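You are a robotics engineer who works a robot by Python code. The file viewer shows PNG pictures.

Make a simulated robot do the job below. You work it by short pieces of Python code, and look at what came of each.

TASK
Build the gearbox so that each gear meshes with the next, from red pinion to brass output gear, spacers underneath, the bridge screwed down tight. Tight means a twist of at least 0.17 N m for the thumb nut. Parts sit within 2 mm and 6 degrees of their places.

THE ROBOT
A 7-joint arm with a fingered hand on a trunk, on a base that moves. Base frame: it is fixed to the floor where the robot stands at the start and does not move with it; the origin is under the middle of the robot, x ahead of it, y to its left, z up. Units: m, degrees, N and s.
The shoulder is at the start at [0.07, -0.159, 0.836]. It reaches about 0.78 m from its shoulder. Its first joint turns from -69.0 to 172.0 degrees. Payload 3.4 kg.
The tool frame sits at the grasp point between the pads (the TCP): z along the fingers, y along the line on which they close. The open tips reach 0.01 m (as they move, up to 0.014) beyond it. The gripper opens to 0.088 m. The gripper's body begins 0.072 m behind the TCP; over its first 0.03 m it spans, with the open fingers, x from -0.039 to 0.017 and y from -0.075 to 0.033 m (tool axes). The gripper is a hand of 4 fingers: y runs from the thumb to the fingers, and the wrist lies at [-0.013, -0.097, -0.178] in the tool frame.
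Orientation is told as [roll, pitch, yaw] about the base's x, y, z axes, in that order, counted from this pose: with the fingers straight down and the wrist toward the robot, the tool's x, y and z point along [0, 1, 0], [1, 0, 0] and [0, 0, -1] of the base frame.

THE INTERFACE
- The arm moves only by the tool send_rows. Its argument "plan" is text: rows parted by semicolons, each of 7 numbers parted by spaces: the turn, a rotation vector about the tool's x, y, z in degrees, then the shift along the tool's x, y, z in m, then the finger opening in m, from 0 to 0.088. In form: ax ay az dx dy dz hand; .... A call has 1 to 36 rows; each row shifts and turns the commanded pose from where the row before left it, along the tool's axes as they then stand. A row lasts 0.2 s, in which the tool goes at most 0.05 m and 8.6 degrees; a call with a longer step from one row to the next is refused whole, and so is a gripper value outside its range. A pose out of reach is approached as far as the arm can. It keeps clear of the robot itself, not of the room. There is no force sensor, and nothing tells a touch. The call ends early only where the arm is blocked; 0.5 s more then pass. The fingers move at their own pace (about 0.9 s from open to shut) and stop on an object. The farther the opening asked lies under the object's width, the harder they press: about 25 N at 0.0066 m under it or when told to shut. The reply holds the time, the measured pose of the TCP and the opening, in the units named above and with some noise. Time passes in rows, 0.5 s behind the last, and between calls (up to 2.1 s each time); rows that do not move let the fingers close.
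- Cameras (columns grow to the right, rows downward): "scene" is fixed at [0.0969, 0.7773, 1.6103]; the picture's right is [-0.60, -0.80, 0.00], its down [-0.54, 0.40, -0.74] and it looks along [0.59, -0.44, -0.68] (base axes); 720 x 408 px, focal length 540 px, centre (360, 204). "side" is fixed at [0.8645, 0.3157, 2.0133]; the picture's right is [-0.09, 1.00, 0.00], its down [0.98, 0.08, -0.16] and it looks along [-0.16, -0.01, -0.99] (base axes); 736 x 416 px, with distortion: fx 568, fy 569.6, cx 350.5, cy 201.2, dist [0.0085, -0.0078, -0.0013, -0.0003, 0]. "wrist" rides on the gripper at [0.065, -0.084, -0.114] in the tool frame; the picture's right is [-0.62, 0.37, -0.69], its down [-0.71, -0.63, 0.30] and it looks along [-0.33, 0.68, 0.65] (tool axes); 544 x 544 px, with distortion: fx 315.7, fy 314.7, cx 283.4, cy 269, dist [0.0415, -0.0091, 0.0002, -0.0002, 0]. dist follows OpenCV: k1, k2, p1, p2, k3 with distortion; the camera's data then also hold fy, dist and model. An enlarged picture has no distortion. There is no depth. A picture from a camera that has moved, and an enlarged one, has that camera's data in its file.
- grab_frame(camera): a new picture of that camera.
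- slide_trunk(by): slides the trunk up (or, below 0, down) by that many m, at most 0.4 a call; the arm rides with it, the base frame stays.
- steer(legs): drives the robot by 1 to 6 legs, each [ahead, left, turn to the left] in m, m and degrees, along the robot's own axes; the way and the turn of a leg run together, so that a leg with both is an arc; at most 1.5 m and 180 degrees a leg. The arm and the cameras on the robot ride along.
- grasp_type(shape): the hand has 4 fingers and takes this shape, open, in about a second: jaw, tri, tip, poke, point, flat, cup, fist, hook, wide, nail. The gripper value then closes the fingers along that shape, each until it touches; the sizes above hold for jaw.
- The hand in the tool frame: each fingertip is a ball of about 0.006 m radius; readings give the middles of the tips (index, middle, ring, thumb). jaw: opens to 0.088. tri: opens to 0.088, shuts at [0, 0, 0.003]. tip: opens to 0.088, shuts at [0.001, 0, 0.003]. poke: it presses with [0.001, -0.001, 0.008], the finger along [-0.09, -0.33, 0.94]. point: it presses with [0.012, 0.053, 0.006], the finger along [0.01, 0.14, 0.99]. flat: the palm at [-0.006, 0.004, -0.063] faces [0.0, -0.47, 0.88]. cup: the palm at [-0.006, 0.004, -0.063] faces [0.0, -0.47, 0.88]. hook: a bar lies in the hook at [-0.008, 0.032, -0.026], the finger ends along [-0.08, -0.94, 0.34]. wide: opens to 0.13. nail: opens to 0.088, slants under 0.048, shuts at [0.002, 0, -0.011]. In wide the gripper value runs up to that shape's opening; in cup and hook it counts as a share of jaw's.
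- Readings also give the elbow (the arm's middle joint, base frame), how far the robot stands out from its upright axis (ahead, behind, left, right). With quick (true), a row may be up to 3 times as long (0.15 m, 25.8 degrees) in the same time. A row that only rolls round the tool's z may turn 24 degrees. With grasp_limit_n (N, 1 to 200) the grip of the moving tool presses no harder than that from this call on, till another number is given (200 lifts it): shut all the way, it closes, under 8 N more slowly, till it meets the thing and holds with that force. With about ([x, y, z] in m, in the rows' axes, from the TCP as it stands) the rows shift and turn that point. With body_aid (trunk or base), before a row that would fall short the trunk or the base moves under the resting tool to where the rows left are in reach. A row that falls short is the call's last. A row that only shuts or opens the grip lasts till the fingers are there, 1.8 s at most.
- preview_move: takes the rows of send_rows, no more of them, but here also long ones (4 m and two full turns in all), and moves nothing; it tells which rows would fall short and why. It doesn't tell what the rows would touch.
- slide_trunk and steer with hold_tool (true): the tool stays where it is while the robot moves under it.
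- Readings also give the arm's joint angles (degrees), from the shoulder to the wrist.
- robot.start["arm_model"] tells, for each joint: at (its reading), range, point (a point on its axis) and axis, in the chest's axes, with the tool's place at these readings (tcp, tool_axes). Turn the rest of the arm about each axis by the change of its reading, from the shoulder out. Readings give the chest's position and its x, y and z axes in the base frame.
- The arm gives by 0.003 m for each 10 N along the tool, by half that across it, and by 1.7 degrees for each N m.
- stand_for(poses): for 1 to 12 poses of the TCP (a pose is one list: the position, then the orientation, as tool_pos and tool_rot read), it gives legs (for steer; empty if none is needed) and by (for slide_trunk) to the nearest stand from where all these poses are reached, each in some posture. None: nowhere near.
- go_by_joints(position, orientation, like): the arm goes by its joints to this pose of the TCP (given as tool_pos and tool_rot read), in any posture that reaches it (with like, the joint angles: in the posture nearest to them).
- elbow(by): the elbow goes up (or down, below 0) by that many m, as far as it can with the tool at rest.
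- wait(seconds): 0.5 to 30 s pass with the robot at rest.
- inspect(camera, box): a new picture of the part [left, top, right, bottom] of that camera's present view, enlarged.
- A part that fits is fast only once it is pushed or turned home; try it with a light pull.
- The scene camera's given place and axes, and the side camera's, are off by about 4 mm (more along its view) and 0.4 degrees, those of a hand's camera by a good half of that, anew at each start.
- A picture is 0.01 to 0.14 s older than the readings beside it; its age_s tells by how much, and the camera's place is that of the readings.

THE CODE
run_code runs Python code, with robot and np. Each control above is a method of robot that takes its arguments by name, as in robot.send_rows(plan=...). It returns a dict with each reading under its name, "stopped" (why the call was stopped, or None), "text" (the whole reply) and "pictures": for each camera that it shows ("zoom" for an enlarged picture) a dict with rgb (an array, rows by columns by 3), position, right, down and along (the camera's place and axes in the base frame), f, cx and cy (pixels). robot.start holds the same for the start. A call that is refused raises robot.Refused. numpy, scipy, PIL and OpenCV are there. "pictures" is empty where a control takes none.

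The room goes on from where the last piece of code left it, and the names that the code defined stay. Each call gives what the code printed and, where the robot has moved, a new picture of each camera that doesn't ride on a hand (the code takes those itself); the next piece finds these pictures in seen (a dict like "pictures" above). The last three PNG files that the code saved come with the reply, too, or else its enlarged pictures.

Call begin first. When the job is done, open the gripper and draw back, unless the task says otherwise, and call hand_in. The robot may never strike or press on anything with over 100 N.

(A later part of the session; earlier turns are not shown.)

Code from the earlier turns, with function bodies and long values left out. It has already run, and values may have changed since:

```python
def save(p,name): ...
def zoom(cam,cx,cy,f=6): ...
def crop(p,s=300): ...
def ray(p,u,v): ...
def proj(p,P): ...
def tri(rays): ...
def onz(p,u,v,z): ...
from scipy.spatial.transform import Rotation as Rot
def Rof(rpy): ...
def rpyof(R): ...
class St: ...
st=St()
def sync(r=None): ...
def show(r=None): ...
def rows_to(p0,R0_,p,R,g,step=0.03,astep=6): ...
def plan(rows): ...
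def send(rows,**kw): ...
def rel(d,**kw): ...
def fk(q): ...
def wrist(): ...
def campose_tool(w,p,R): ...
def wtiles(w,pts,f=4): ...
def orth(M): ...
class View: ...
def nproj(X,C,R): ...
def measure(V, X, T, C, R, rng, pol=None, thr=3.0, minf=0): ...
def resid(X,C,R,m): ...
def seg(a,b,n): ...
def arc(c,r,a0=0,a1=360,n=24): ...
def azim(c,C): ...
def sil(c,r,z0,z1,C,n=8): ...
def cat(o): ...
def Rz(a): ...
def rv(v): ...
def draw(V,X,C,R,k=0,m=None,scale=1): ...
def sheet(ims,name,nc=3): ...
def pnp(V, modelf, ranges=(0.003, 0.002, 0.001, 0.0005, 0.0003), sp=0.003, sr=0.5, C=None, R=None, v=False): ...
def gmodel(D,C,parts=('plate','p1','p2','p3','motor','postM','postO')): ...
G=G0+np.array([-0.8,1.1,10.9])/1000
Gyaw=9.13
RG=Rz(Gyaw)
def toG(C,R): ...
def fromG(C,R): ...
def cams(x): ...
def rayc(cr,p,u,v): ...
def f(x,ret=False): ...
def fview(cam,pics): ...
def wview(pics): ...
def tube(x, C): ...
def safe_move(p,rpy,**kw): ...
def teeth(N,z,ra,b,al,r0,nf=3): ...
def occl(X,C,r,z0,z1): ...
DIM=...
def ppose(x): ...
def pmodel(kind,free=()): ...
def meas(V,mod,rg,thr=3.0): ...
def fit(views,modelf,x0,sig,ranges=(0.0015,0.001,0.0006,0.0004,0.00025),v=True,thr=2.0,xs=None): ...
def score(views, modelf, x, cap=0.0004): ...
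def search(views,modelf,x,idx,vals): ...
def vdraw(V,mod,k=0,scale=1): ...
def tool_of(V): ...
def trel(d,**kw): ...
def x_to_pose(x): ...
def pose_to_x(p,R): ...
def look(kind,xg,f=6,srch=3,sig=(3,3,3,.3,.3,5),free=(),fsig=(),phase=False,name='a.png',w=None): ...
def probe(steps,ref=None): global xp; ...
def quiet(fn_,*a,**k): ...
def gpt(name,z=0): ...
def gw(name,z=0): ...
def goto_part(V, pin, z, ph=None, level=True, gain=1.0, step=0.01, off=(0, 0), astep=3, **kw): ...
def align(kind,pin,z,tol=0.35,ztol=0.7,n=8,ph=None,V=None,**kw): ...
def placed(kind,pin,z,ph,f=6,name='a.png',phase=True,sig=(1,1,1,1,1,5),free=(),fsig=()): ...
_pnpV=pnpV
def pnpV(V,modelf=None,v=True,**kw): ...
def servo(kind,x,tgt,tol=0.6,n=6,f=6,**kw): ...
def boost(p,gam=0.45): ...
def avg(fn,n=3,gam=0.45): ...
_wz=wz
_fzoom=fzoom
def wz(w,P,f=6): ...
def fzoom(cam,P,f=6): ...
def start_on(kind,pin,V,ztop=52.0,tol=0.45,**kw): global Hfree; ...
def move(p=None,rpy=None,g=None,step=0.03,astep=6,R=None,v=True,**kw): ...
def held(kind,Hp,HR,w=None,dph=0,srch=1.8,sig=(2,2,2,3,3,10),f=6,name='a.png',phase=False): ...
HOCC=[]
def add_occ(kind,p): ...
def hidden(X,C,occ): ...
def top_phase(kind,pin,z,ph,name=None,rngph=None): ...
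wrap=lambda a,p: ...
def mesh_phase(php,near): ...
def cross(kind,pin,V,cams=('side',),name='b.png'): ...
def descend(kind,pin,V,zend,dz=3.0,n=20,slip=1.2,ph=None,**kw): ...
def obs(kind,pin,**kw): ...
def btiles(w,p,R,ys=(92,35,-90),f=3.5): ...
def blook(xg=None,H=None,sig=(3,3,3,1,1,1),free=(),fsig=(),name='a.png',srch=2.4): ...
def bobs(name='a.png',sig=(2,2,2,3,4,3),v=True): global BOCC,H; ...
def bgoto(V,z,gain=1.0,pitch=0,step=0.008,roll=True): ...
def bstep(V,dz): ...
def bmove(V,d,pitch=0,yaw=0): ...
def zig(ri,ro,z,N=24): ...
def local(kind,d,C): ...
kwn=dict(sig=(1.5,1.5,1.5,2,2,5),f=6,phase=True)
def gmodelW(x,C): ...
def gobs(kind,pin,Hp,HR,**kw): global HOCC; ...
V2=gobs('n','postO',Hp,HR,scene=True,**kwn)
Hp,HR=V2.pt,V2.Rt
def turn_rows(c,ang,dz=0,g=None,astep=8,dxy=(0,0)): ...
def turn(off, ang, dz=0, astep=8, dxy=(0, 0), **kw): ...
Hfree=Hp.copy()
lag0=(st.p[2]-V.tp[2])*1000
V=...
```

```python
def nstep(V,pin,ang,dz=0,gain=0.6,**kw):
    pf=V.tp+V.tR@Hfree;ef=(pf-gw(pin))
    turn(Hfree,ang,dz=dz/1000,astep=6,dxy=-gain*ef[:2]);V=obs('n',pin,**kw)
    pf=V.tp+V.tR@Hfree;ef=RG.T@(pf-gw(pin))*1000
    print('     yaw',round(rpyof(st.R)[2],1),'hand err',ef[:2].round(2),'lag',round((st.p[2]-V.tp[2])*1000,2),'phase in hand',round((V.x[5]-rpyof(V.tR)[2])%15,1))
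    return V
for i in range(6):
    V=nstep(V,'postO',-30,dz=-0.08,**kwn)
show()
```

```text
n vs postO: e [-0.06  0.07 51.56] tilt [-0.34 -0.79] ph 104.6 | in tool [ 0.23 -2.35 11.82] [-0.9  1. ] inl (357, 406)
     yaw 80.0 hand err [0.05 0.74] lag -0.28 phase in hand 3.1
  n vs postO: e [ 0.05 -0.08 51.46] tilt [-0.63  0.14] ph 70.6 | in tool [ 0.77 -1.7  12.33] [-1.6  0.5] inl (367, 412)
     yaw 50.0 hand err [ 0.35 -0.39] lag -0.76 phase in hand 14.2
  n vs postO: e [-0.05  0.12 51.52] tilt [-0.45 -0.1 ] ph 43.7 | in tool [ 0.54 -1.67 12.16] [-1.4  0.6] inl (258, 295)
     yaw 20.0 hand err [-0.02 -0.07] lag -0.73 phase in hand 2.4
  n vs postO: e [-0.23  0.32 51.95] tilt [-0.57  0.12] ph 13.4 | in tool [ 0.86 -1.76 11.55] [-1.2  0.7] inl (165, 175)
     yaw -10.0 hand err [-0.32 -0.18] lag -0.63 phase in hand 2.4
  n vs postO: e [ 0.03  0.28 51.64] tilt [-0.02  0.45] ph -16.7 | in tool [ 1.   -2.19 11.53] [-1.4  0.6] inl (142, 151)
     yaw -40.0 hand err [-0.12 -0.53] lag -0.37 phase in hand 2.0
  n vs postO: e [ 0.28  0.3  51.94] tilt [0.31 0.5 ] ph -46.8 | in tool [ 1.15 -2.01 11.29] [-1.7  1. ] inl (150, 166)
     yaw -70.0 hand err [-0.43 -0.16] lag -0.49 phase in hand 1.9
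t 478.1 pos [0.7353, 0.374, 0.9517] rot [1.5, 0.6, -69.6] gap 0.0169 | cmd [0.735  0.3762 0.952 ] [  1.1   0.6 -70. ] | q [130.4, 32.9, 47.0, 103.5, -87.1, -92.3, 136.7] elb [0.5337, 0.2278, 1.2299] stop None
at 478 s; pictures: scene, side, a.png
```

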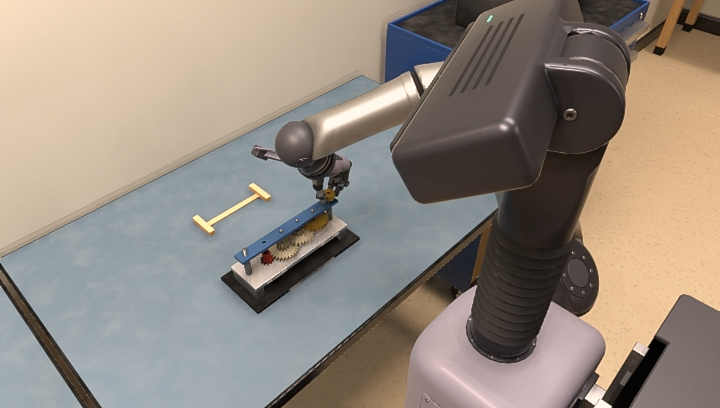

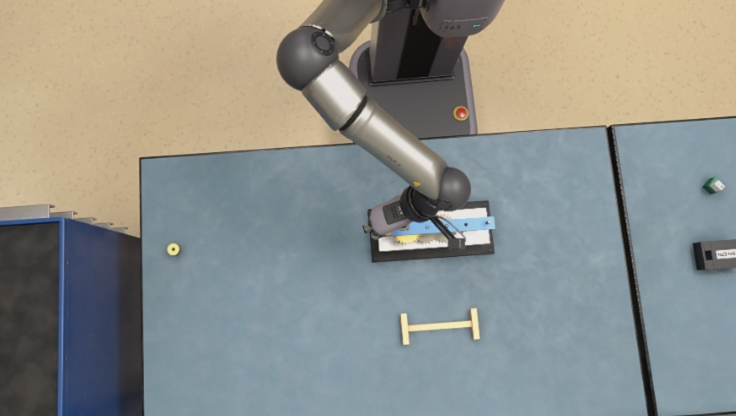

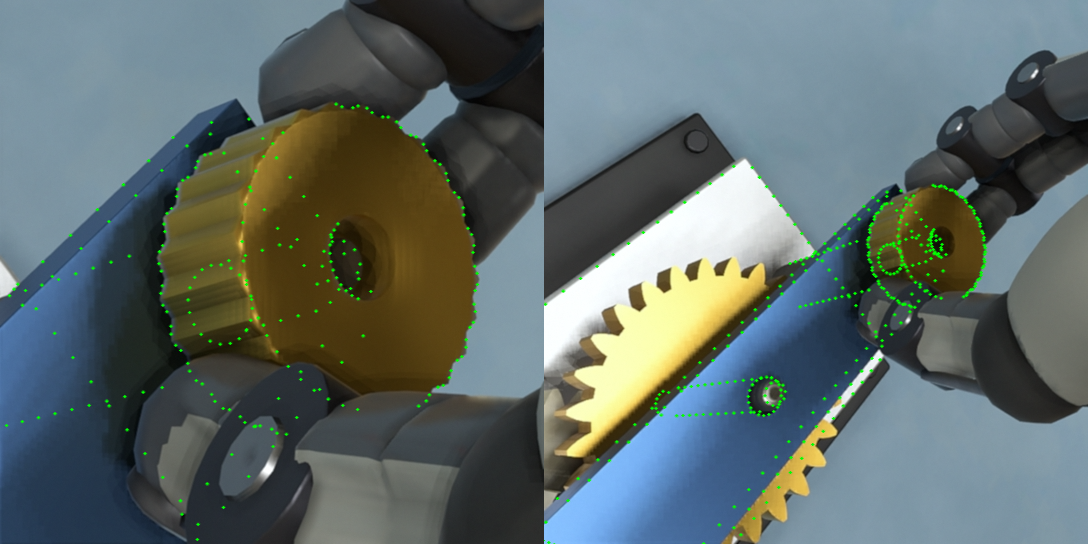

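```python
def nfree(pin,z,name=None,f=6):
    # nut on its stud, hand open or shut: height and knurl phase, with the nut held to the stud's axis
    global HOCC
    w=wrist();c=gw(pin,z+8);HOCC=[(gw(pin)[:2],0.0135,G[2]+z/1000+0.002,G[2]+z/1000+0.017)]
    V=wview([_wz(w,c,f),_wz(w,gw(pin,15),2.2),w]);pnpV(V,v=False);HOCC=[];V.minf=1000
    xg=np.r_[gw(pin,z)*1000,0,0,0];mf=pmodel('n')
    x=search([V],mf,xg,(2,5),(np.arange(-1.5,1.6,.3),np.arange(0,15,1.)))
    x,ms=fit([V],mf,np.r_[xg[:2],x[2:]],[.03,.03,1,.3,.3,3],ranges=(0.0005,0.0003,0.00025),v=False)
    V.x=x;V.p,V.Rp=ppose(x);V.tp,V.tR=tool_of(V);V.e=RG.T@(V.p-gw(pin))*1000;V.pt,V.Rt=V.tR.T@(V.p-V.tp),V.tR.T@V.Rp
    V.kn=(x[5]-Gyaw)%15;V.yaw=rpyof(V.tR)[2]
    print(f'  nut {pin}: z {V.e[2]:.2f} knurl {V.kn:.1f} yaw {V.yaw:.1f} xy',V.e[:2].round(2),'tilt',x[3:5].round(1),'in tool',(V.pt*1000).round(2),V.pq,len(ms[0][0]),'gap',st.r['finger_gap'])
    if name: sheet([vdraw(V,mf(x,V.C)),V.pics[1]['rgb']],name)
    return V
NT=np.array([0.45,-1.4,13.2])/1000
def centre(V,pin,tol=0.6,n=4):
    for i in range(n):
        e=V.pt-NT
        if np.abs(e).max()<tol/1000: break
        trel(e*0.85,v=False,step=0.003);V=nfree(pin,V.e[2])
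    return V
def stroke(pin,V,ang=180,force=7.5,press=0.8,parts=3):
    move(g=0.036,v=False)
    turn(NT,Y0-rpyof(st.R)[2],astep=8)
    V=nfree(pin,V.e[2]);V=centre(V,pin)
    move(g=0.0,grasp_limit_n=force,v=False);st.r=robot.wait(seconds=0.6)
    for i in range(parts):
        ef=V.tp+V.tR@NT-V.p
        turn(NT,-ang/parts,dz=-(ang/parts/360+(press if i==0 else 0))/1000,astep=6,dxy=-0.6*ef[:2]);V=nfree(pin,V.e[2],name='a.png')
    return V
Y0=110
V=nfree('postO',51.7)
move(st.p+[0,0,0.0015],g=0.036,v=False);move(rpy=[0,0,-70],v=False)
V=stroke('postO',V);V=stroke('postO',V)
```

```text
nut postO: z 51.62 knurl 13.0 yaw -69.5 xy [ 0.06 -0.  ] tilt [-0.7  0.6] in tool [ 0.86 -1.75 11.64] (148, 163) 97 gap 0.0169
  nut postO: z 51.19 knurl 13.0 yaw 110.3 xy [-0.02 -0.02] tilt [ 0.6 -0.2] in tool [-0.53 -1.86 13.49] (256, 302) 117 gap 0.035
  nut postO: z 51.22 knurl 13.0 yaw 110.4 xy [-0.03 -0.02] tilt [ 0.7 -0.2] in tool [ 0.69 -1.38 12.17] (272, 316) 117 gap 0.035
  nut postO: z 51.17 knurl 13.0 yaw 110.4 xy [-0.03 -0.02] tilt [ 0.6 -0.1] in tool [ 0.3  -1.92 13.4 ] (260, 307) 117 gap 0.035
  nut postO: z 51.00 knurl 14.3 yaw 50.4 xy [-0.01  0.04] tilt [ 0.1 -0.5] in tool [ 0.52 -1.13 12.84] (375, 411) 94 gap 0.0176
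  nut postO: z 51.01 knurl 0.9 yaw -9.6 xy [-0.    0.02] tilt [-0.5 -0.5] in tool [ 0.54 -1.17 12.99] (163, 175) 93 gap 0.0165
  nut postO: z 51.11 knurl 14.7 yaw -69.6 xy [ 0.07 -0.01] tilt [-0.5  0.8] in tool [ 0.08 -1.71 12.89] (157, 168) 94 gap 0.0177
  nut postO: z 50.73 knurl 14.5 yaw 110.3 xy [-0.04 -0.02] tilt [ 0.7 -0.3] in tool [ 0.16 -1.98 13.43] (262, 312) 117 gap 0.035
  nut postO: z 50.50 knurl 1.1 yaw 50.5 xy [-0.01  0.04] tilt [ 0.1 -0.5] in tool [ 1.24 -2.08 12.72] (376, 411) 94 gap 0.0167
  nut postO: z 50.54 knurl 2.3 yaw -9.5 xy [-0.01  0.02] tilt [-0.4 -0.6] in tool [ 1.04 -2.   12.61] (160, 174) 96 gap 0.0168
  nut postO: z 50.59 knurl 2.0 yaw -69.3 xy [0.06 0.  ] tilt [-0.6  0.7] in tool [ 0.18 -2.41 12.6 ] (154, 168) 96 gap 0.0187
at 512 s; pictures: scene, side, a.png
```

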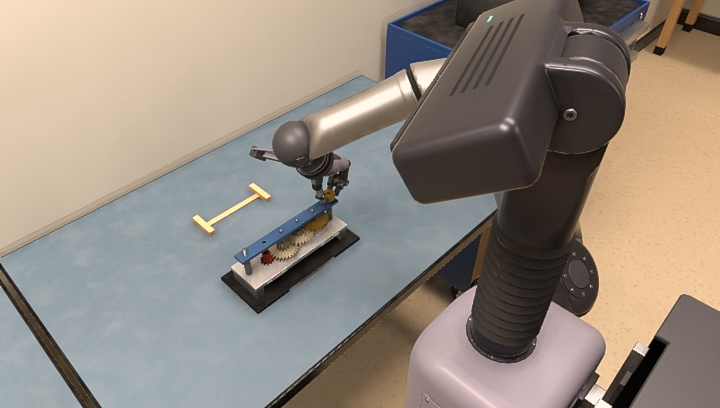

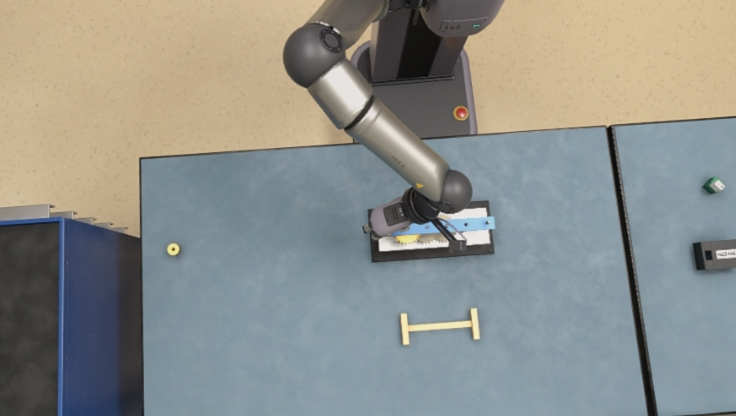

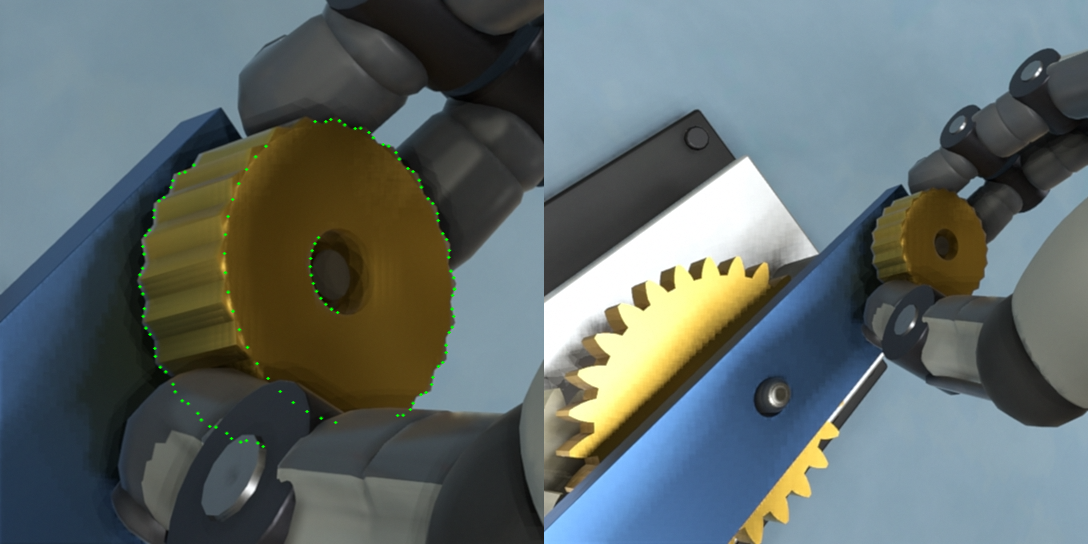

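```python
for i in range(3): V=stroke('postO',V);print()
```

```text
nut postO: z 50.19 knurl 2.1 yaw 110.7 xy [-0.04 -0.02] tilt [0.6 0. ] in tool [ 0.4  -1.96 11.77] (256, 309) 117 gap 0.0358
  nut postO: z 50.77 knurl 9.3 yaw 110.7 xy [ 0.05 -0.03] tilt [0.3 1. ] in tool [ 1.51 -0.46 12.8 ] (219, 305) 59 gap 0.0358
  nut postO: z 50.90 knurl 8.2 yaw 110.9 xy [-0.  0.] tilt [-0.4 -0. ] in tool [ 1.2  -1.93 12.23] (210, 268) 53 gap 0.0358
  nut postO: z 50.14 knurl 2.2 yaw 110.7 xy [-0.04 -0.02] tilt [0.6 0. ] in tool [-1.22 -1.56 14.15] (243, 284) 116 gap 0.0358
  nut postO: z 50.15 knurl 2.1 yaw 110.7 xy [-0.04 -0.02] tilt [0.5 0. ] in tool [-0.74 -1.64 13.74] (245, 286) 116 gap 0.0358
  nut postO: z 50.03 knurl 1.1 yaw 50.6 xy [-0.01  0.04] tilt [ 0.1 -0.5] in tool [ 0.23 -0.84 12.85] (381, 418) 89 gap 0.0167
  nut postO: z 50.06 knurl 3.6 yaw -9.6 xy [0.   0.02] tilt [-0.3 -0.6] in tool [-0.05 -1.63 13.43] (162, 174) 90 gap 0.0158
  nut postO: z 50.10 knurl 1.8 yaw -69.4 xy [ 0.07 -0.01] tilt [-0.6  0.7] in tool [-0.02 -1.51 13.29] (150, 163) 92 gap 0.0171

  nut postO: z 50.49 knurl 8.9 yaw 110.9 xy [ 0.01 -0.01] tilt [0.4 0.6] in tool [ 1.2  -1.86 12.82] (209, 273) 54 gap 0.0352
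  nut postO: z 49.70 knurl 1.9 yaw 110.6 xy [-0.04 -0.03] tilt [0.6 0. ] in tool [-0.79 -1.15 13.75] (252, 302) 117 gap 0.0352
  nut postO: z 49.66 knurl 2.0 yaw 110.6 xy [-0.04 -0.02] tilt [0.5 0.1] in tool [ 0.12 -1.38 13.26] (263, 305) 117 gap 0.0352
  nut postO: z 49.53 knurl 0.6 yaw 50.7 xy [-0.01  0.04] tilt [ 0.1 -0.6] in tool [ 0.84 -1.68 12.08] (366, 409) 92 gap 0.0179
  nut postO: z 49.51 knurl 3.3 yaw -9.4 xy [0.   0.03] tilt [-0.4 -0.5] in tool [-0.02 -1.06 12.72] (160, 173) 94 gap 0.0179
  nut postO: z 49.60 knurl 1.6 yaw -69.2 xy [ 0.08 -0.01] tilt [-0.5  0.7] in tool [ 0.05 -1.43 12.57] (153, 163) 92 gap 0.0179

  nut postO: z 49.18 knurl 1.7 yaw 110.6 xy [-0.04 -0.02] tilt [0.6 0. ] in tool [ 0.48 -1.17 11.64] (259, 312) 116 gap 0.0353
  nut postO: z 49.19 knurl 1.7 yaw 110.7 xy [-0.04 -0.02] tilt [ 0.6 -0.1] in tool [ 0.22 -0.29 14.01] (261, 307) 116 gap 0.0353
  nut postO: z 49.84 knurl 6.1 yaw 110.9 xy [ 0.02 -0.01] tilt [0.2 0.4] in tool [ 2.01 -0.78 13.09] (192, 268) 56 gap 0.0353
  nut postO: z 49.17 knurl 1.8 yaw 110.7 xy [-0.04 -0.01] tilt [0.5 0. ] in tool [-1.52 -2.57 13.48] (235, 275) 108 gap 0.0353
  nut postO: z 49.14 knurl 1.7 yaw 110.6 xy [-0.04 -0.02] tilt [ 0.5 -0. ] in tool [-0.14 -1.93 12.69] (250, 298) 116 gap 0.0353
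  nut postO: z 49.04 knurl 1.7 yaw 50.8 xy [-0.01  0.04] tilt [ 0.1 -0.6] in tool [ 0.77 -1.4  12.97] (369, 411) 92 gap 0.0153
  nut postO: z 49.05 knurl 2.3 yaw -9.3 xy [0.   0.03] tilt [-0.5 -0.5] in tool [ 0.59 -1.21 13.06] (160, 173) 92 gap 0.0153
  nut postO: z 49.16 knurl 4.7 yaw -69.1 xy [ 0.07 -0.01] tilt [-0.7  0.7] in tool [-0.21 -1.36 12.61] (153, 164) 98 gap 0.0154
at 569 s; pictures: scene, side, a.png
```

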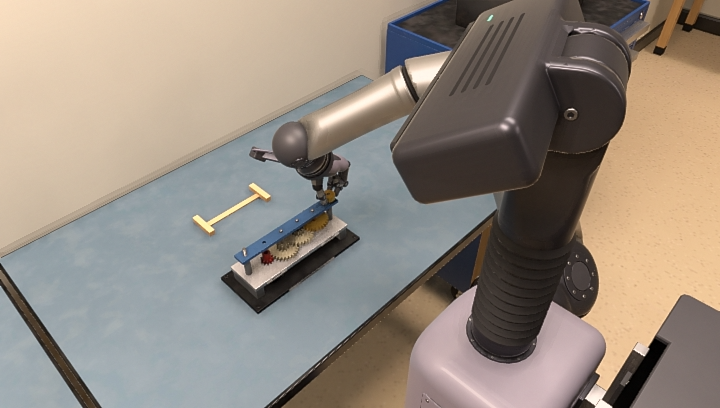

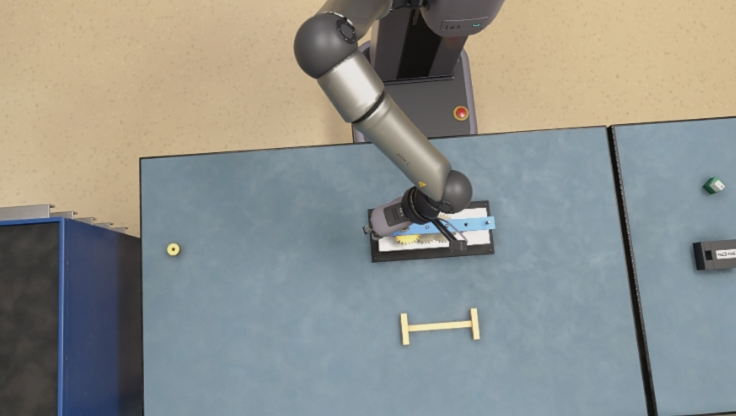

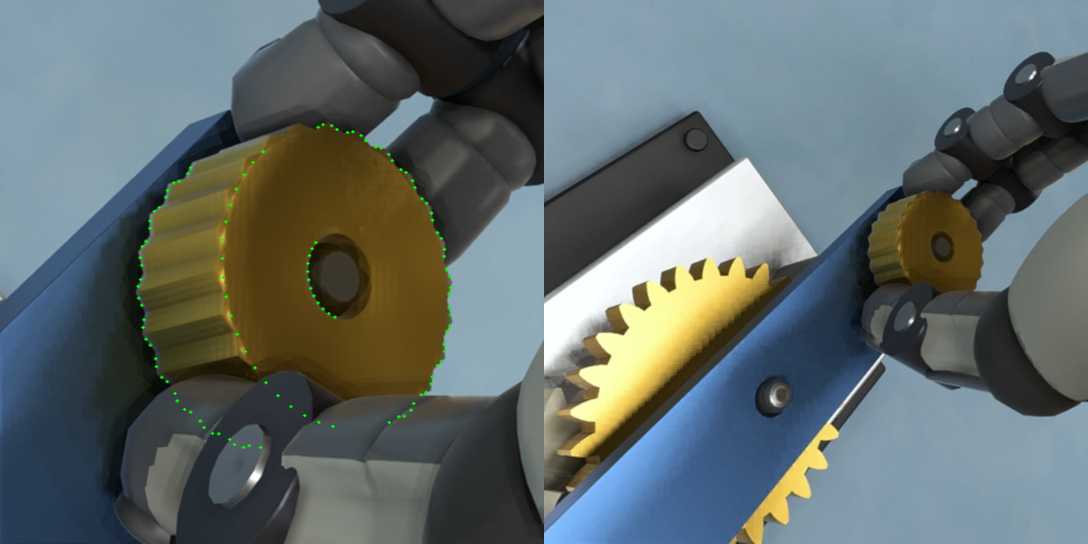

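```python
def nfree(pin,z,name=None,f=6):
    global HOCC
    w=wrist();c=gw(pin,z+8);HOCC=[(gw(pin)[:2],0.0135,G[2]+z/1000+0.002,G[2]+z/1000+0.017)]
    V=wview([_wz(w,c,f),_wz(w,gw(pin,15),2.2),w]);mf=pmodel('n');xg=np.r_[gw(pin,z)*1000,0,0,0]
    C0,R0_=V.C.copy(),V.R.copy();best=None
    for attempt in range(2):
        V.C,V.R=C0.copy(),R0_.copy();V.minf=1000
        if attempt==0:
            g_=np.arange(-4.2,4.3,.6);x=search([V],mf,xg,(0,1,5),(g_,g_,[0,5,10]));x=search([V],mf,x,(5,),(np.arange(-7,8,1.),))
            x,ms=fit([V],mf,x,[3,3,2,.5,.5,3],ranges=(0.0007,0.0004,0.0003),v=False)
            V.C=V.C+(xg[:3]-x[:3])/1000;V.minf=0;_pnpV(V,ranges=(0.0012,0.0007,0.0004,0.0003),v=False);V.pq=tuple(int(a) for a in V.pq)
        else:
            V.minf=0;pnpV(V,v=False)
        V.minf=1000
        x=search([V],mf,xg,(2,5),(np.arange(-1.2,1.3,.3),np.arange(0,15,1.)))
        x,ms=fit([V],mf,np.r_[xg[:2],x[2:]],[.03,.03,1,.3,.3,3],ranges=(0.0005,0.0003,0.00025),v=False)
        sc_=V.pq[0]+2*len(ms[0][0])
        if best is None or sc_>best[0]: best=(sc_,V.C.copy(),V.R.copy(),V.pq,x,len(ms[0][0]))
        if best[5]>=85 and best[3][0]>0.8*best[3][1]: break
    HOCC=[];_,V.C,V.R,V.pq,x,nn=best
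    V.x=x;V.p,V.Rp=ppose(x);V.tp,V.tR=tool_of(V);V.e=RG.T@(V.p-gw(pin))*1000;V.pt,V.Rt=V.tR.T@(V.p-V.tp),V.tR.T@V.Rp
    V.kn=(x[5]-Gyaw)%15;V.yaw=rpyof(V.tR)[2];V.dyaw=V.yaw-rpyof(st.R)[2]
    print(f'  nut {pin}: z {V.e[2]:.2f} knurl {V.kn:.1f} yaw {V.yaw:.1f} (vs cmd {V.dyaw:.2f}) in tool',(V.pt*1000).round(2),V.pq,nn,'gap',st.r['finger_gap'])
    if name: sheet([vdraw(V,mf(x,V.C)),V.pics[1]['rgb']],name)
    return V
def regrip(pin,V,force,y0=None):
    move(g=0.036,v=False)
    a=(Y0 if y0 is None else y0)-rpyof(st.R)[2]
    if abs(a)>0.5: turn(NT,a,astep=8)
    V=nfree(pin,V.e[2]);V=centre(V,pin,n=3)
    move(g=0.0,grasp_limit_n=force,v=False);st.r=robot.wait(seconds=0.6)
    return nfree(pin,V.e[2])
def tstep(pin,V,a,astep=6,name='a.png'):
    ef=V.tp+V.tR@NT-V.p;k0=V.kn
    turn(NT,-a,dz=-a/360/1000,astep=astep,dxy=-0.5*ef[:2]);V=nfree(pin,V.e[2],name=name)
    V.dk=wrap(V.kn-k0,15);V.miss=wrap(V.kn-(k0-a),15);print('      hand turned',a,'knurl change',round(V.dk,1),'miss',round(V.miss,1),st.r['fingertips'][0],st.r['fingertips'][1],st.r['fingertips'][3])
    return V
def run_down(pin,V,nmax=2):
    for s in range(nmax):
        V=regrip(pin,V,7.5)
        for i in range(5):
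            V=tstep(pin,V,37.5)
            if abs(V.miss)>4.2: print('nut lags');return V,True
    return V,False
V,lagged=run_down('postO',V)
```

```text
nut postO: z 48.65 knurl 3.9 yaw 111.0 (vs cmd 0.97) in tool [ 0.39 -1.52 11.61] (256, 306) 116 gap 0.0339
  nut postO: z 48.73 knurl 4.0 yaw 110.9 (vs cmd 0.93) in tool [ 0.76 -2.48 13.99] (253, 299) 113 gap 0.0339
  nut postO: z 48.65 knurl 4.0 yaw 110.9 (vs cmd 0.93) in tool [ 0.42 -1.25 13.44] (251, 301) 116 gap 0.0339
  nut postO: z 48.65 knurl 3.8 yaw 111.0 (vs cmd 0.96) in tool [ 0.24 -0.63 12.96] (273, 314) 93 gap 0.0166
  nut postO: z 48.52 knurl 12.0 yaw 73.4 (vs cmd 0.94) in tool [ 0.56 -1.06 12.75] (374, 413) 93 gap 0.0162
      hand turned 37.5 knurl change -6.8 miss 0.7 [0.0081, 0.0137, 0.0033] [-0.0081, 0.0139, 0.0024] [-0.001, -0.0169, 0.0031]
  nut postO: z 48.53 knurl 4.3 yaw 35.7 (vs cmd 0.74) in tool [ 0.49 -0.78 13.42] (317, 357) 92 gap 0.0161
      hand turned 37.5 knurl change 7.2 miss -0.3 [0.0081, 0.0137, 0.0033] [-0.0081, 0.0139, 0.0024] [-0.0014, -0.0155, 0.0037]
  nut postO: z 48.48 knurl 11.9 yaw -1.8 (vs cmd 0.71) in tool [ 0.42 -0.75 13.87] (185, 204) 92 gap 0.0155
      hand turned 37.5 knurl change -7.3 miss 0.2 [0.0081, 0.0137, 0.0033] [-0.0081, 0.0139, 0.0024] [-0.0006, -0.0171, 0.0029]
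  nut postO: z 48.40 knurl 3.4 yaw -39.2 (vs cmd 0.80) in tool [ 0.12 -1.32 14.05] (142, 150) 96 gap 0.0156
      hand turned 37.5 knurl change 6.5 miss -1.0 [0.0073, 0.0141, 0.0029] [-0.0081, 0.0139, 0.0024] [-0.0006, -0.0171, 0.0029]
  nut postO: z 48.40 knurl 11.0 yaw -76.3 (vs cmd 1.21) in tool [-0.01 -1.21 13.61] (154, 164) 98 gap 0.0156
      hand turned 37.5 knurl change -7.4 miss 0.1 [0.0073, 0.0141, 0.0029] [-0.0081, 0.0139, 0.0024] [-0.0006, -0.0171, 0.0029]
  nut postO: z 48.07 knurl 11.0 yaw 110.6 (vs cmd 0.62) in tool [ 1.19 -1.82 14.14] (256, 315) 117 gap 0.0358
  nut postO: z 48.09 knurl 11.0 yaw 110.7 (vs cmd 0.66) in tool [ 0.19 -1.02 13.48] (253, 306) 115 gap 0.0358
  nut postO: z 48.16 knurl 10.8 yaw 110.6 (vs cmd 0.62) in tool [ 0.09 -1.13 13.75] (261, 316) 98 gap 0.0171
  nut postO: z 48.00 knurl 5.6 yaw 73.4 (vs cmd 0.90) in tool [ 0.66 -1.34 13.05] (372, 412) 95 gap 0.0169
      hand turned 37.5 knurl change -5.2 miss 2.3 [0.0079, 0.0133, 0.0028] [-0.007, 0.0139, 0.0034] [0.0012, -0.017, 0.0029]
  nut postO: z 47.85 knurl 13.5 yaw 35.6 (vs cmd 0.63) in tool [ 0.42 -1.4  13.28] (316, 349) 91 gap 0.0167
      hand turned 37.5 knurl change -7.1 miss 0.4 [0.0079, 0.0133, 0.0028] [-0.007, 0.0139, 0.0034] [0.0004, -0.0169, 0.0032]
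  nut postO: z 47.93 knurl 4.9 yaw -1.9 (vs cmd 0.63) in tool [ 0.64 -1.08 13.63] (186, 202) 93 gap 0.0173
      hand turned 37.5 knurl change 6.5 miss -1.0 [0.0079, 0.0133, 0.0028] [-0.007, 0.0139, 0.0034] [0.0008, -0.0165, 0.0022]
  nut postO: z 47.88 knurl 14.7 yaw -39.3 (vs cmd 0.71) in tool [ 0.51 -1.07 13.45] (142, 149) 92 gap 0.0171
      hand turned 37.5 knurl change -5.2 miss 2.3 [0.0079, 0.0133, 0.0028] [-0.007, 0.0139, 0.0034] [-0.0001, -0.0175, 0.0019]
  nut postO: z 47.93 knurl 7.7 yaw -76.7 (vs cmd 0.76) in tool [ 0.44 -1.74 13.51] (152, 161) 92 gap 0.0172
      hand turned 37.5 knurl change -7.0 miss 0.5 [0.0079, 0.0133, 0.0028] [-0.0075, 0.0129, 0.0025] [0.0002, -0.0176, 0.0022]
at 607 s; pictures: scene, side, a.png
```

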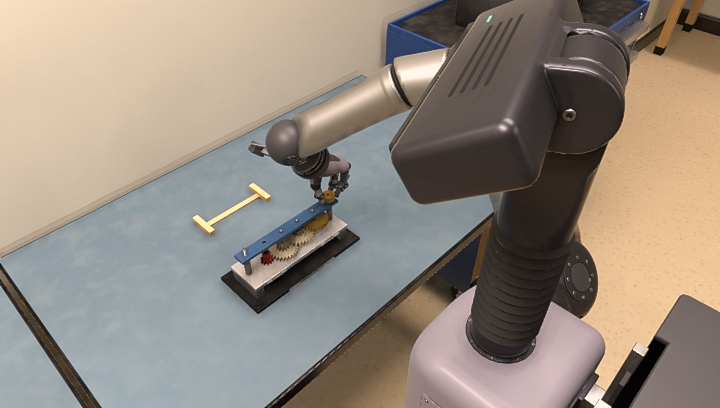

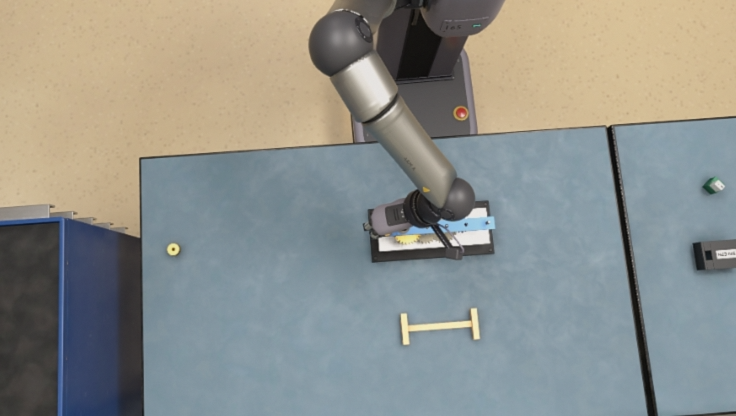

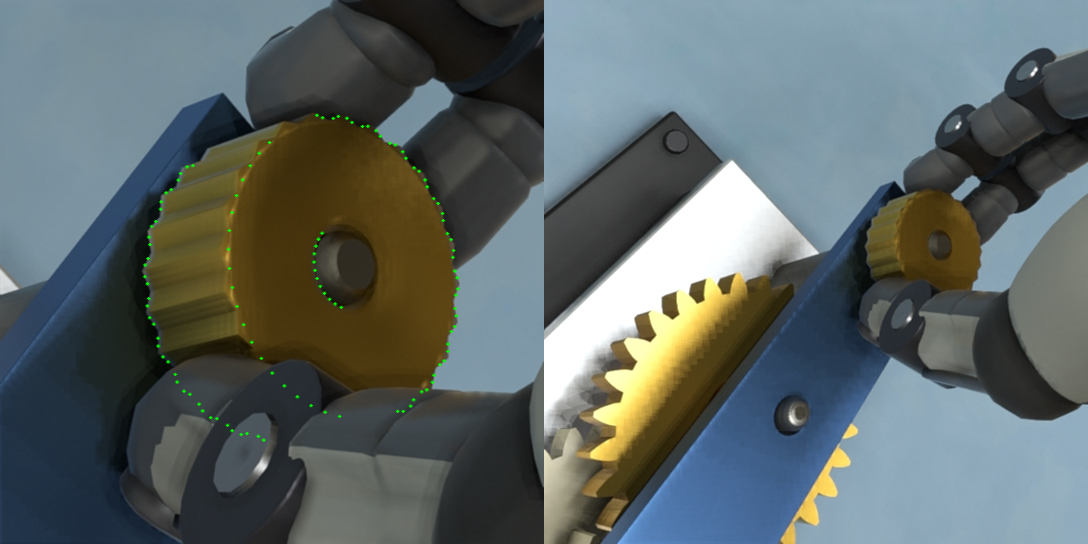

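```python
V,lagged=run_down('postO',V,nmax=1)
```

```text
nut postO: z 47.71 knurl 7.7 yaw 110.6 (vs cmd 0.57) in tool [ 0.5  -2.77 13.43] (253, 299) 113 gap 0.0346
  nut postO: z 47.72 knurl 7.7 yaw 110.6 (vs cmd 0.58) in tool [-0.43 -1.76 13.59] (258, 307) 112 gap 0.0346
  nut postO: z 47.74 knurl 7.8 yaw 110.6 (vs cmd 0.58) in tool [-0.37 -1.43 13.86] (270, 312) 114 gap 0.0346
  nut postO: z 47.68 knurl 7.7 yaw 110.6 (vs cmd 0.57) in tool [ 1.02 -0.99 13.12] (259, 309) 117 gap 0.0346
  nut postO: z 47.73 knurl 7.6 yaw 110.6 (vs cmd 0.58) in tool [ 0.8  -0.82 12.94] (294, 346) 96 gap 0.0172
  nut postO: z 47.59 knurl 9.9 yaw 73.2 (vs cmd 0.69) in tool [ 1.04 -1.03 12.58] (369, 413) 96 gap 0.0172
      hand turned 37.5 knurl change 2.3 miss -5.2 [0.0084, 0.0137, 0.0029] [-0.0079, 0.0138, 0.0035] [-0.0009, -0.0171, 0.0034]
nut lags
at 620 s; pictures: scene, side, a.png
```

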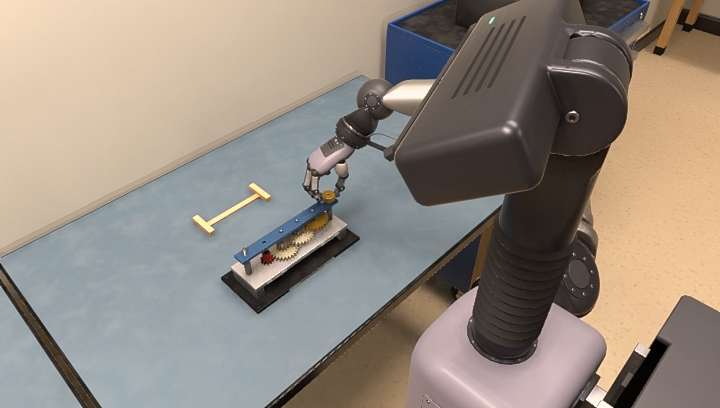

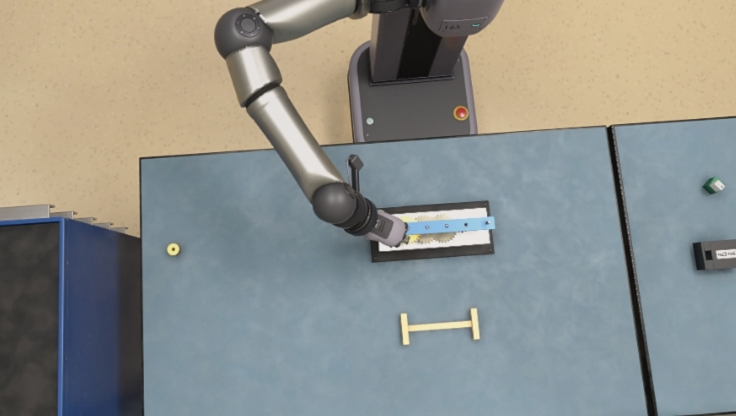

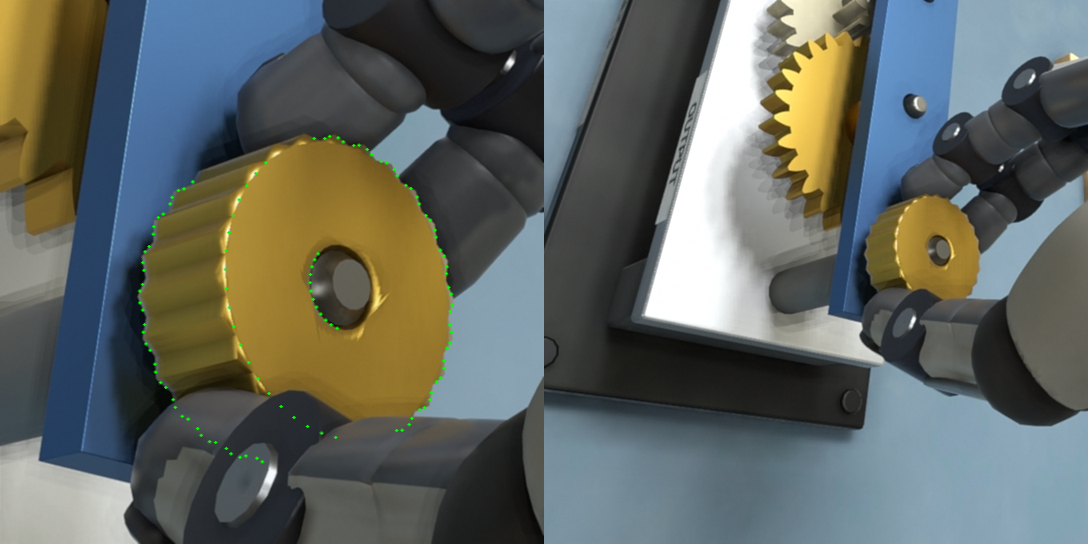

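```python
for i in range(6): V=tstep('postO',V,5,astep=2.5)
```

```text
nut postO: z 47.71 knurl 4.7 yaw 68.3 (vs cmd 0.83) in tool [ 0.94 -1.13 12.84] (373, 418) 95 gap 0.0171
      hand turned 5 knurl change -5.2 miss -0.2 [0.0084, 0.0137, 0.0029] [-0.0079, 0.0138, 0.0035] [0.0002, -0.0167, 0.003]
  nut postO: z 47.75 knurl 14.7 yaw 63.4 (vs cmd 0.88) in tool [ 0.81 -1.27 12.9 ] (372, 413) 96 gap 0.0168
      hand turned 5 knurl change -5.0 miss 0.0 [0.0084, 0.0137, 0.0029] [-0.0079, 0.0138, 0.0035] [0.0002, -0.0167, 0.003]
  nut postO: z 47.73 knurl 10.5 yaw 58.4 (vs cmd 0.88) in tool [ 0.77 -1.28 13.  ] (363, 404) 96 gap 0.0167
      hand turned 5 knurl change -4.2 miss 0.8 [0.0084, 0.0137, 0.0029] [-0.0079, 0.0138, 0.0035] [0.0002, -0.0167, 0.003]
  nut postO: z 47.69 knurl 6.2 yaw 53.3 (vs cmd 0.81) in tool [ 0.77 -1.49 12.85] (370, 399) 94 gap 0.0175
      hand turned 5 knurl change -4.4 miss 0.6 [0.0075, 0.0123, 0.0033] [-0.0079, 0.0138, 0.0035] [-0.0001, -0.017, 0.0021]
  nut postO: z 47.73 knurl 2.1 yaw 48.4 (vs cmd 0.87) in tool [ 0.57 -1.42 12.52] (358, 397) 94 gap 0.0176
      hand turned 5 knurl change -4.1 miss 0.9 [0.0075, 0.0123, 0.0033] [-0.0079, 0.0138, 0.0035] [-0.0001, -0.017, 0.0021]
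  nut postO: z 47.70 knurl 13.2 yaw 43.1 (vs cmd 0.65) in tool [ 0.25 -1.53 12.62] (347, 386) 93 gap 0.0176
      hand turned 5 knurl change -3.9 miss 1.1 [0.0075, 0.0123, 0.0033] [-0.0079, 0.0138, 0.0035] [-0.0013, -0.0173, 0.0031]
at 625 s; pictures: scene, side, a.png
```

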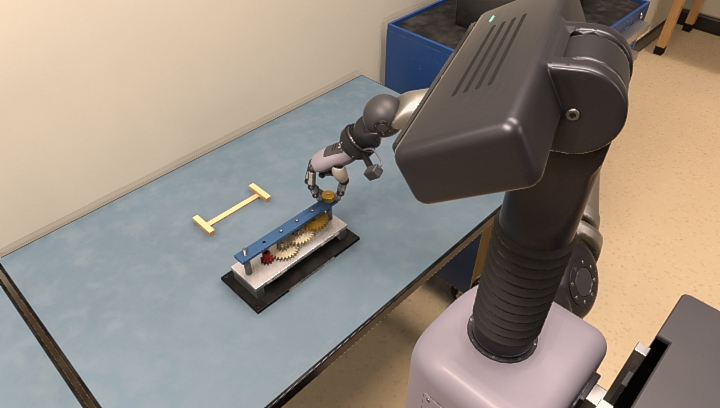

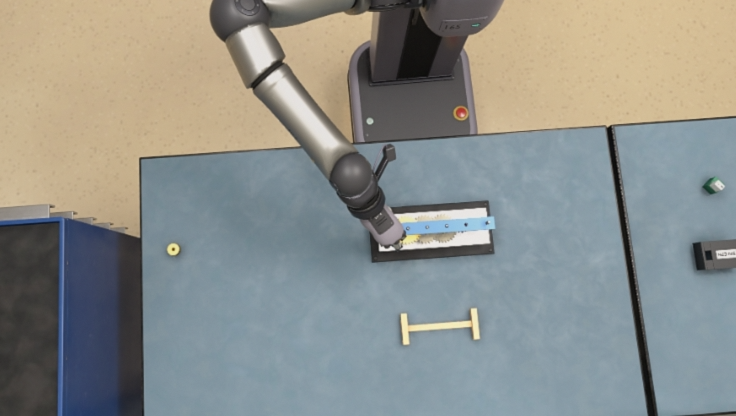

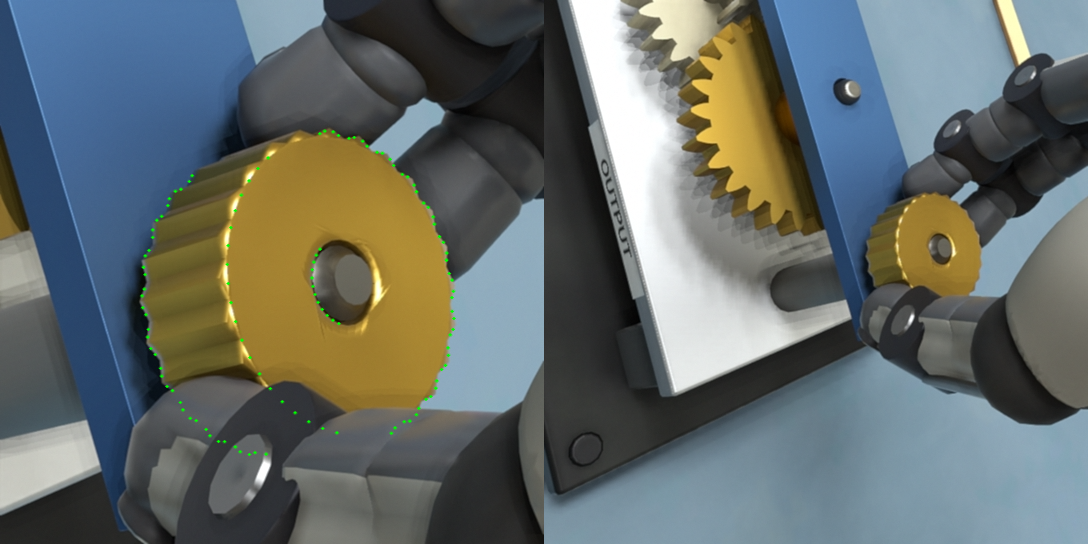

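```python
tot=0
for i in range(14):
    V=tstep('postO',V,5,astep=2.5);tot+=V.dk
    if V.dk>-1.0: print('stalled');break
print(tot)
```

```text
nut postO: z 47.50 knurl 9.7 yaw 38.4 (vs cmd 0.91) in tool [ 0.14 -1.56 12.58] (326, 359) 94 gap 0.0176
      hand turned 5 knurl change -3.5 miss 1.5 [0.0075, 0.0123, 0.0033] [-0.0079, 0.0138, 0.0035] [-0.0013, -0.0173, 0.0031]
  nut postO: z 47.63 knurl 8.9 yaw 33.4 (vs cmd 0.91) in tool [ 1.44 -1.76 12.53] (310, 340) 98 gap 0.0176
      hand turned 5 knurl change -0.8 miss 4.2 [0.0071, 0.0144, 0.0029] [-0.0072, 0.0144, 0.0028] [-0.0013, -0.0173, 0.0031]
stalled
-4.325698666089746
at 627 s; pictures: scene, side, a.png
```

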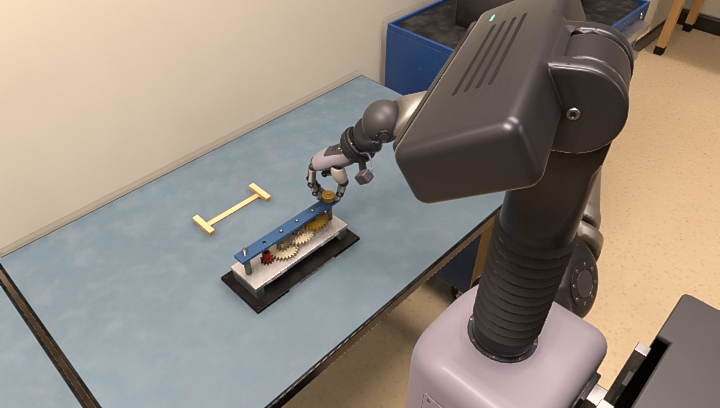

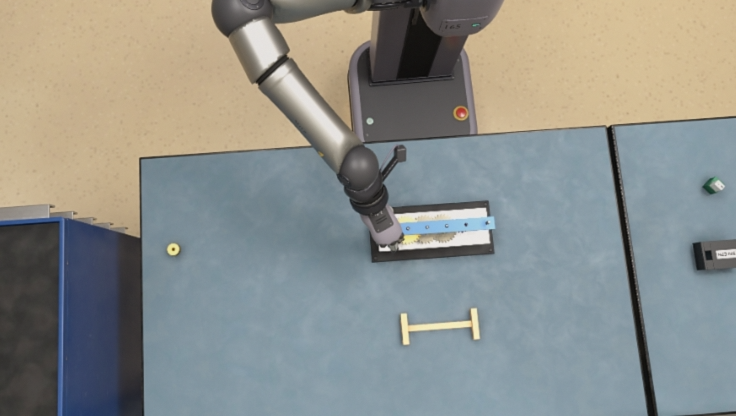

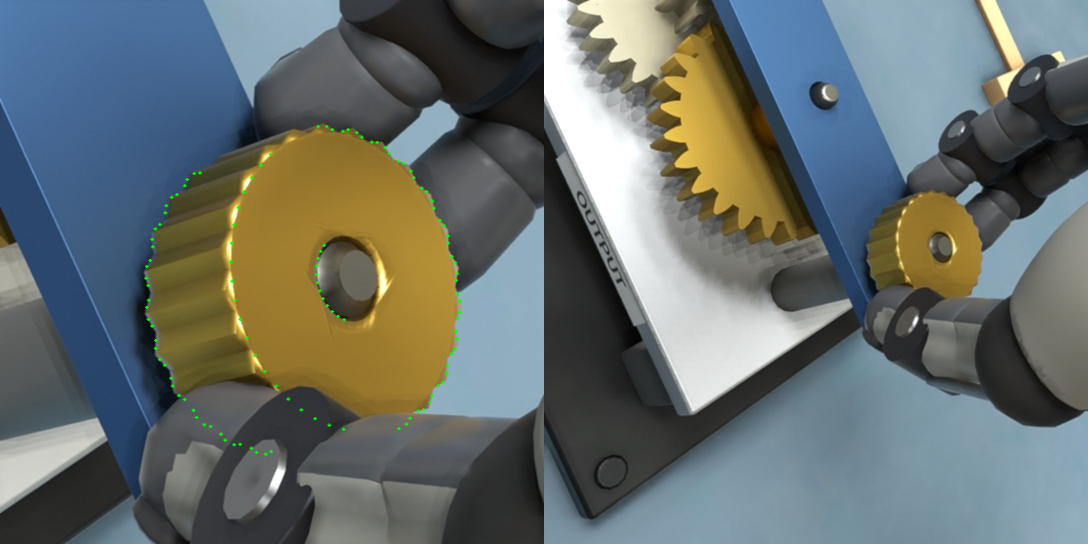

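```python
tot=0
for i in range(4):
    V=tstep('postO',V,5,astep=2.5);tot+=V.dk
print('light extra',tot);k0=V.kn
V=regrip('postO',V,200,y0=70);print('knurl change by regrip',wrap(V.kn-k0,15),st.r['fingertips'])
tot=0;hist=[]
for i in range(16):
    V=tstep('postO',V,5,astep=2.5);tot+=V.dk;hist.append(V.dk)
    if len(hist)>=5 and sum(hist[-3:])>-1.0: print('stalled');break
print('firm extra',tot)
```

```text
nut postO: z 47.56 knurl 8.9 yaw 28.3 (vs cmd 0.77) in tool [ 1.59 -1.76 12.3 ] (292, 324) 97 gap 0.0174
      hand turned 5 knurl change -0.0 miss 5.0 [0.0084, 0.013, 0.0026] [-0.008, 0.0122, 0.003] [-0.0013, -0.0173, 0.0031]
  nut postO: z 47.63 knurl 9.2 yaw 23.4 (vs cmd 0.92) in tool [ 0.37 -1.36 12.16] (275, 306) 90 gap 0.018
      hand turned 5 knurl change 0.3 miss 5.3 [0.0084, 0.013, 0.0026] [-0.0083, 0.0137, 0.0037] [0.0016, -0.017, 0.0017]
  nut postO: z 47.62 knurl 9.1 yaw 18.3 (vs cmd 0.82) in tool [ 0.03 -1.26 12.23] (256, 283) 92 gap 0.0179
      hand turned 5 knurl change -0.1 miss 4.9 [0.0084, 0.013, 0.0026] [-0.0083, 0.0137, 0.0037] [0.0016, -0.017, 0.0017]
  nut postO: z 47.52 knurl 9.0 yaw 13.4 (vs cmd 0.93) in tool [-0.36 -1.47 12.22] (226, 257) 92 gap 0.0178
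      hand turned 5 knurl change -0.1 miss 4.9 [0.0084, 0.013, 0.0026] [-0.007, 0.0143, 0.0032] [-0.0014, -0.0169, 0.002]
light extra 0.12448565909134324
  nut postO: z 47.58 knurl 9.6 yaw 70.8 (vs cmd 0.81) in tool [-0.01 -2.04 12.12] (372, 414) 116 gap 0.035
  nut postO: z 47.57 knurl 9.7 yaw 70.8 (vs cmd 0.78) in tool [ 0.87 -1.14 12.98] (373, 418) 116 gap 0.035
  nut postO: z 47.61 knurl 9.6 yaw 70.8 (vs cmd 0.83) in tool [ 0.56 -0.25 12.83] (376, 427) 93 gap 0.0143
knurl change by regrip 0.615751169612313 [[0.007, 0.0142, 0.0027], [-0.0071, 0.014, 0.0034], [-0.0214, -0.0052, -0.0538], [-0.0005, -0.0156, 0.002]]
  nut postO: z 47.59 knurl 9.6 yaw 65.8 (vs cmd 0.85) in tool [ 0.67 -0.53 12.58] (382, 421) 95 gap 0.0135
      hand turned 5 knurl change -0.0 miss 5.0 [0.0085, 0.0128, 0.0032] [-0.0071, 0.014, 0.0034] [-0.0017, -0.0155, 0.0024]
  nut postO: z 47.70 knurl 8.8 yaw 60.8 (vs cmd 0.84) in tool [ 0.18 -0.67 12.7 ] (371, 413) 95 gap 0.0134
      hand turned 5 knurl change -0.8 miss 4.2 [0.0091, 0.0128, 0.0032] [-0.0071, 0.014, 0.0034] [-0.0031, -0.0149, 0.0018]
  nut postO: z 47.68 knurl 4.7 yaw 55.8 (vs cmd 0.82) in tool [ 0.92 -0.56 12.79] (368, 400) 91 gap 0.0134
      hand turned 5 knurl change -4.1 miss 0.9 [0.0062, 0.0143, 0.003] [-0.0087, 0.0118, 0.0013] [-0.0025, -0.0149, 0.0017]
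  nut postO: z 47.66 knurl 1.3 yaw 51.3 (vs cmd 1.27) in tool [ 1.19 -0.86 12.55] (367, 403) 94 gap 0.0142
      hand turned 5 knurl change -3.4 miss 1.6 [0.0056, 0.0138, 0.003] [-0.0087, 0.0118, 0.0013] [-0.0025, -0.0149, 0.0017]
  nut postO: z 47.66 knurl 12.7 yaw 45.8 (vs cmd 0.83) in tool [ 0.83 -1.01 12.64] (353, 392) 94 gap 0.0142
      hand turned 5 knurl change -3.6 miss 1.4 [0.0056, 0.0138, 0.003] [-0.0087, 0.0118, 0.0013] [-0.0031, -0.0158, 0.0024]
  nut postO: z 47.66 knurl 10.2 yaw 40.9 (vs cmd 0.86) in tool [ 1.   -0.93 12.67] (331, 368) 96 gap 0.0136
      hand turned 5 knurl change -2.5 miss 2.5 [0.0068, 0.0126, 0.0034] [-0.008, 0.0116, 0.0022] [-0.0031, -0.0158, 0.0024]
  nut postO: z 47.65 knurl 7.2 yaw 36.0 (vs cmd 0.95) in tool [ 0.66 -0.99 12.63] (314, 352) 98 gap 0.0136
      hand turned 5 knurl change -3.0 miss 2.0 [0.0068, 0.0126, 0.0034] [-0.009, 0.0124, 0.003] [-0.004, -0.0149, 0.0023]
  nut postO: z 47.47 knurl 1.9 yaw 31.1 (vs cmd 1.13) in tool [ 0.95 -1.15 12.44] (298, 332) 96 gap 0.0135
      hand turned 5 knurl change -5.4 miss -0.4 [0.0068, 0.0126, 0.0034] [-0.009, 0.0124, 0.003] [-0.0032, -0.0147, 0.0026]
  nut postO: z 47.56 knurl 10.9 yaw 26.1 (vs cmd 1.07) in tool [ 0.96 -0.91 12.59] (281, 312) 96 gap 0.0132
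      hand turned 5 knurl change -5.9 miss -0.9 [0.0061, 0.0143, 0.0035] [-0.009, 0.0124, 0.003] [-0.0032, -0.0147, 0.0026]
  nut postO: z 47.12 knurl 9.3 yaw 20.7 (vs cmd 0.67) in tool [-1.17 -8.49 11.56] (221, 281) 85 gap 0.0098
      hand turned 5 knurl change -1.6 miss 3.4 [0.006, 0.0077, 0.0008] [-0.0056, 0.0073, 0.001] [0.0137, 0.0112, -0.0088]
  nut postO: z 47.51 knurl 9.7 yaw 15.7 (vs cmd 0.74) in tool [-2.   -5.75 13.9 ] (234, 271) 85 gap 0.0016
      hand turned 5 knurl change 0.3 miss 5.3 [0.0102, 0.005, 0.0019] [-0.0094, 0.0088, 0.003] [0.0167, 0.0086, -0.0041]
  nut postO: z 47.60 knurl 9.9 yaw 11.1 (vs cmd 1.09) in tool [-1.24 -6.06 14.44] (219, 245) 103 gap 0.0013
      hand turned 5 knurl change 0.2 miss 5.2 [0.0065, 0.0077, 0.0047] [-0.0067, 0.0089, 0.0042] [0.0141, 0.0135, -0.0071]
  nut postO: z 47.64 knurl 9.6 yaw 6.0 (vs cmd 1.04) in tool [-1.81 -5.16 14.78] (207, 229) 107 gap 0.0013
      hand turned 5 knurl change -0.3 miss 4.7 [0.0065, 0.0077, 0.0047] [-0.006, 0.0106, 0.0039] [0.0141, 0.0135, -0.0071]
stalled
firm extra -30.06409697203369
at 650 s; pictures: scene, side, a.png
```

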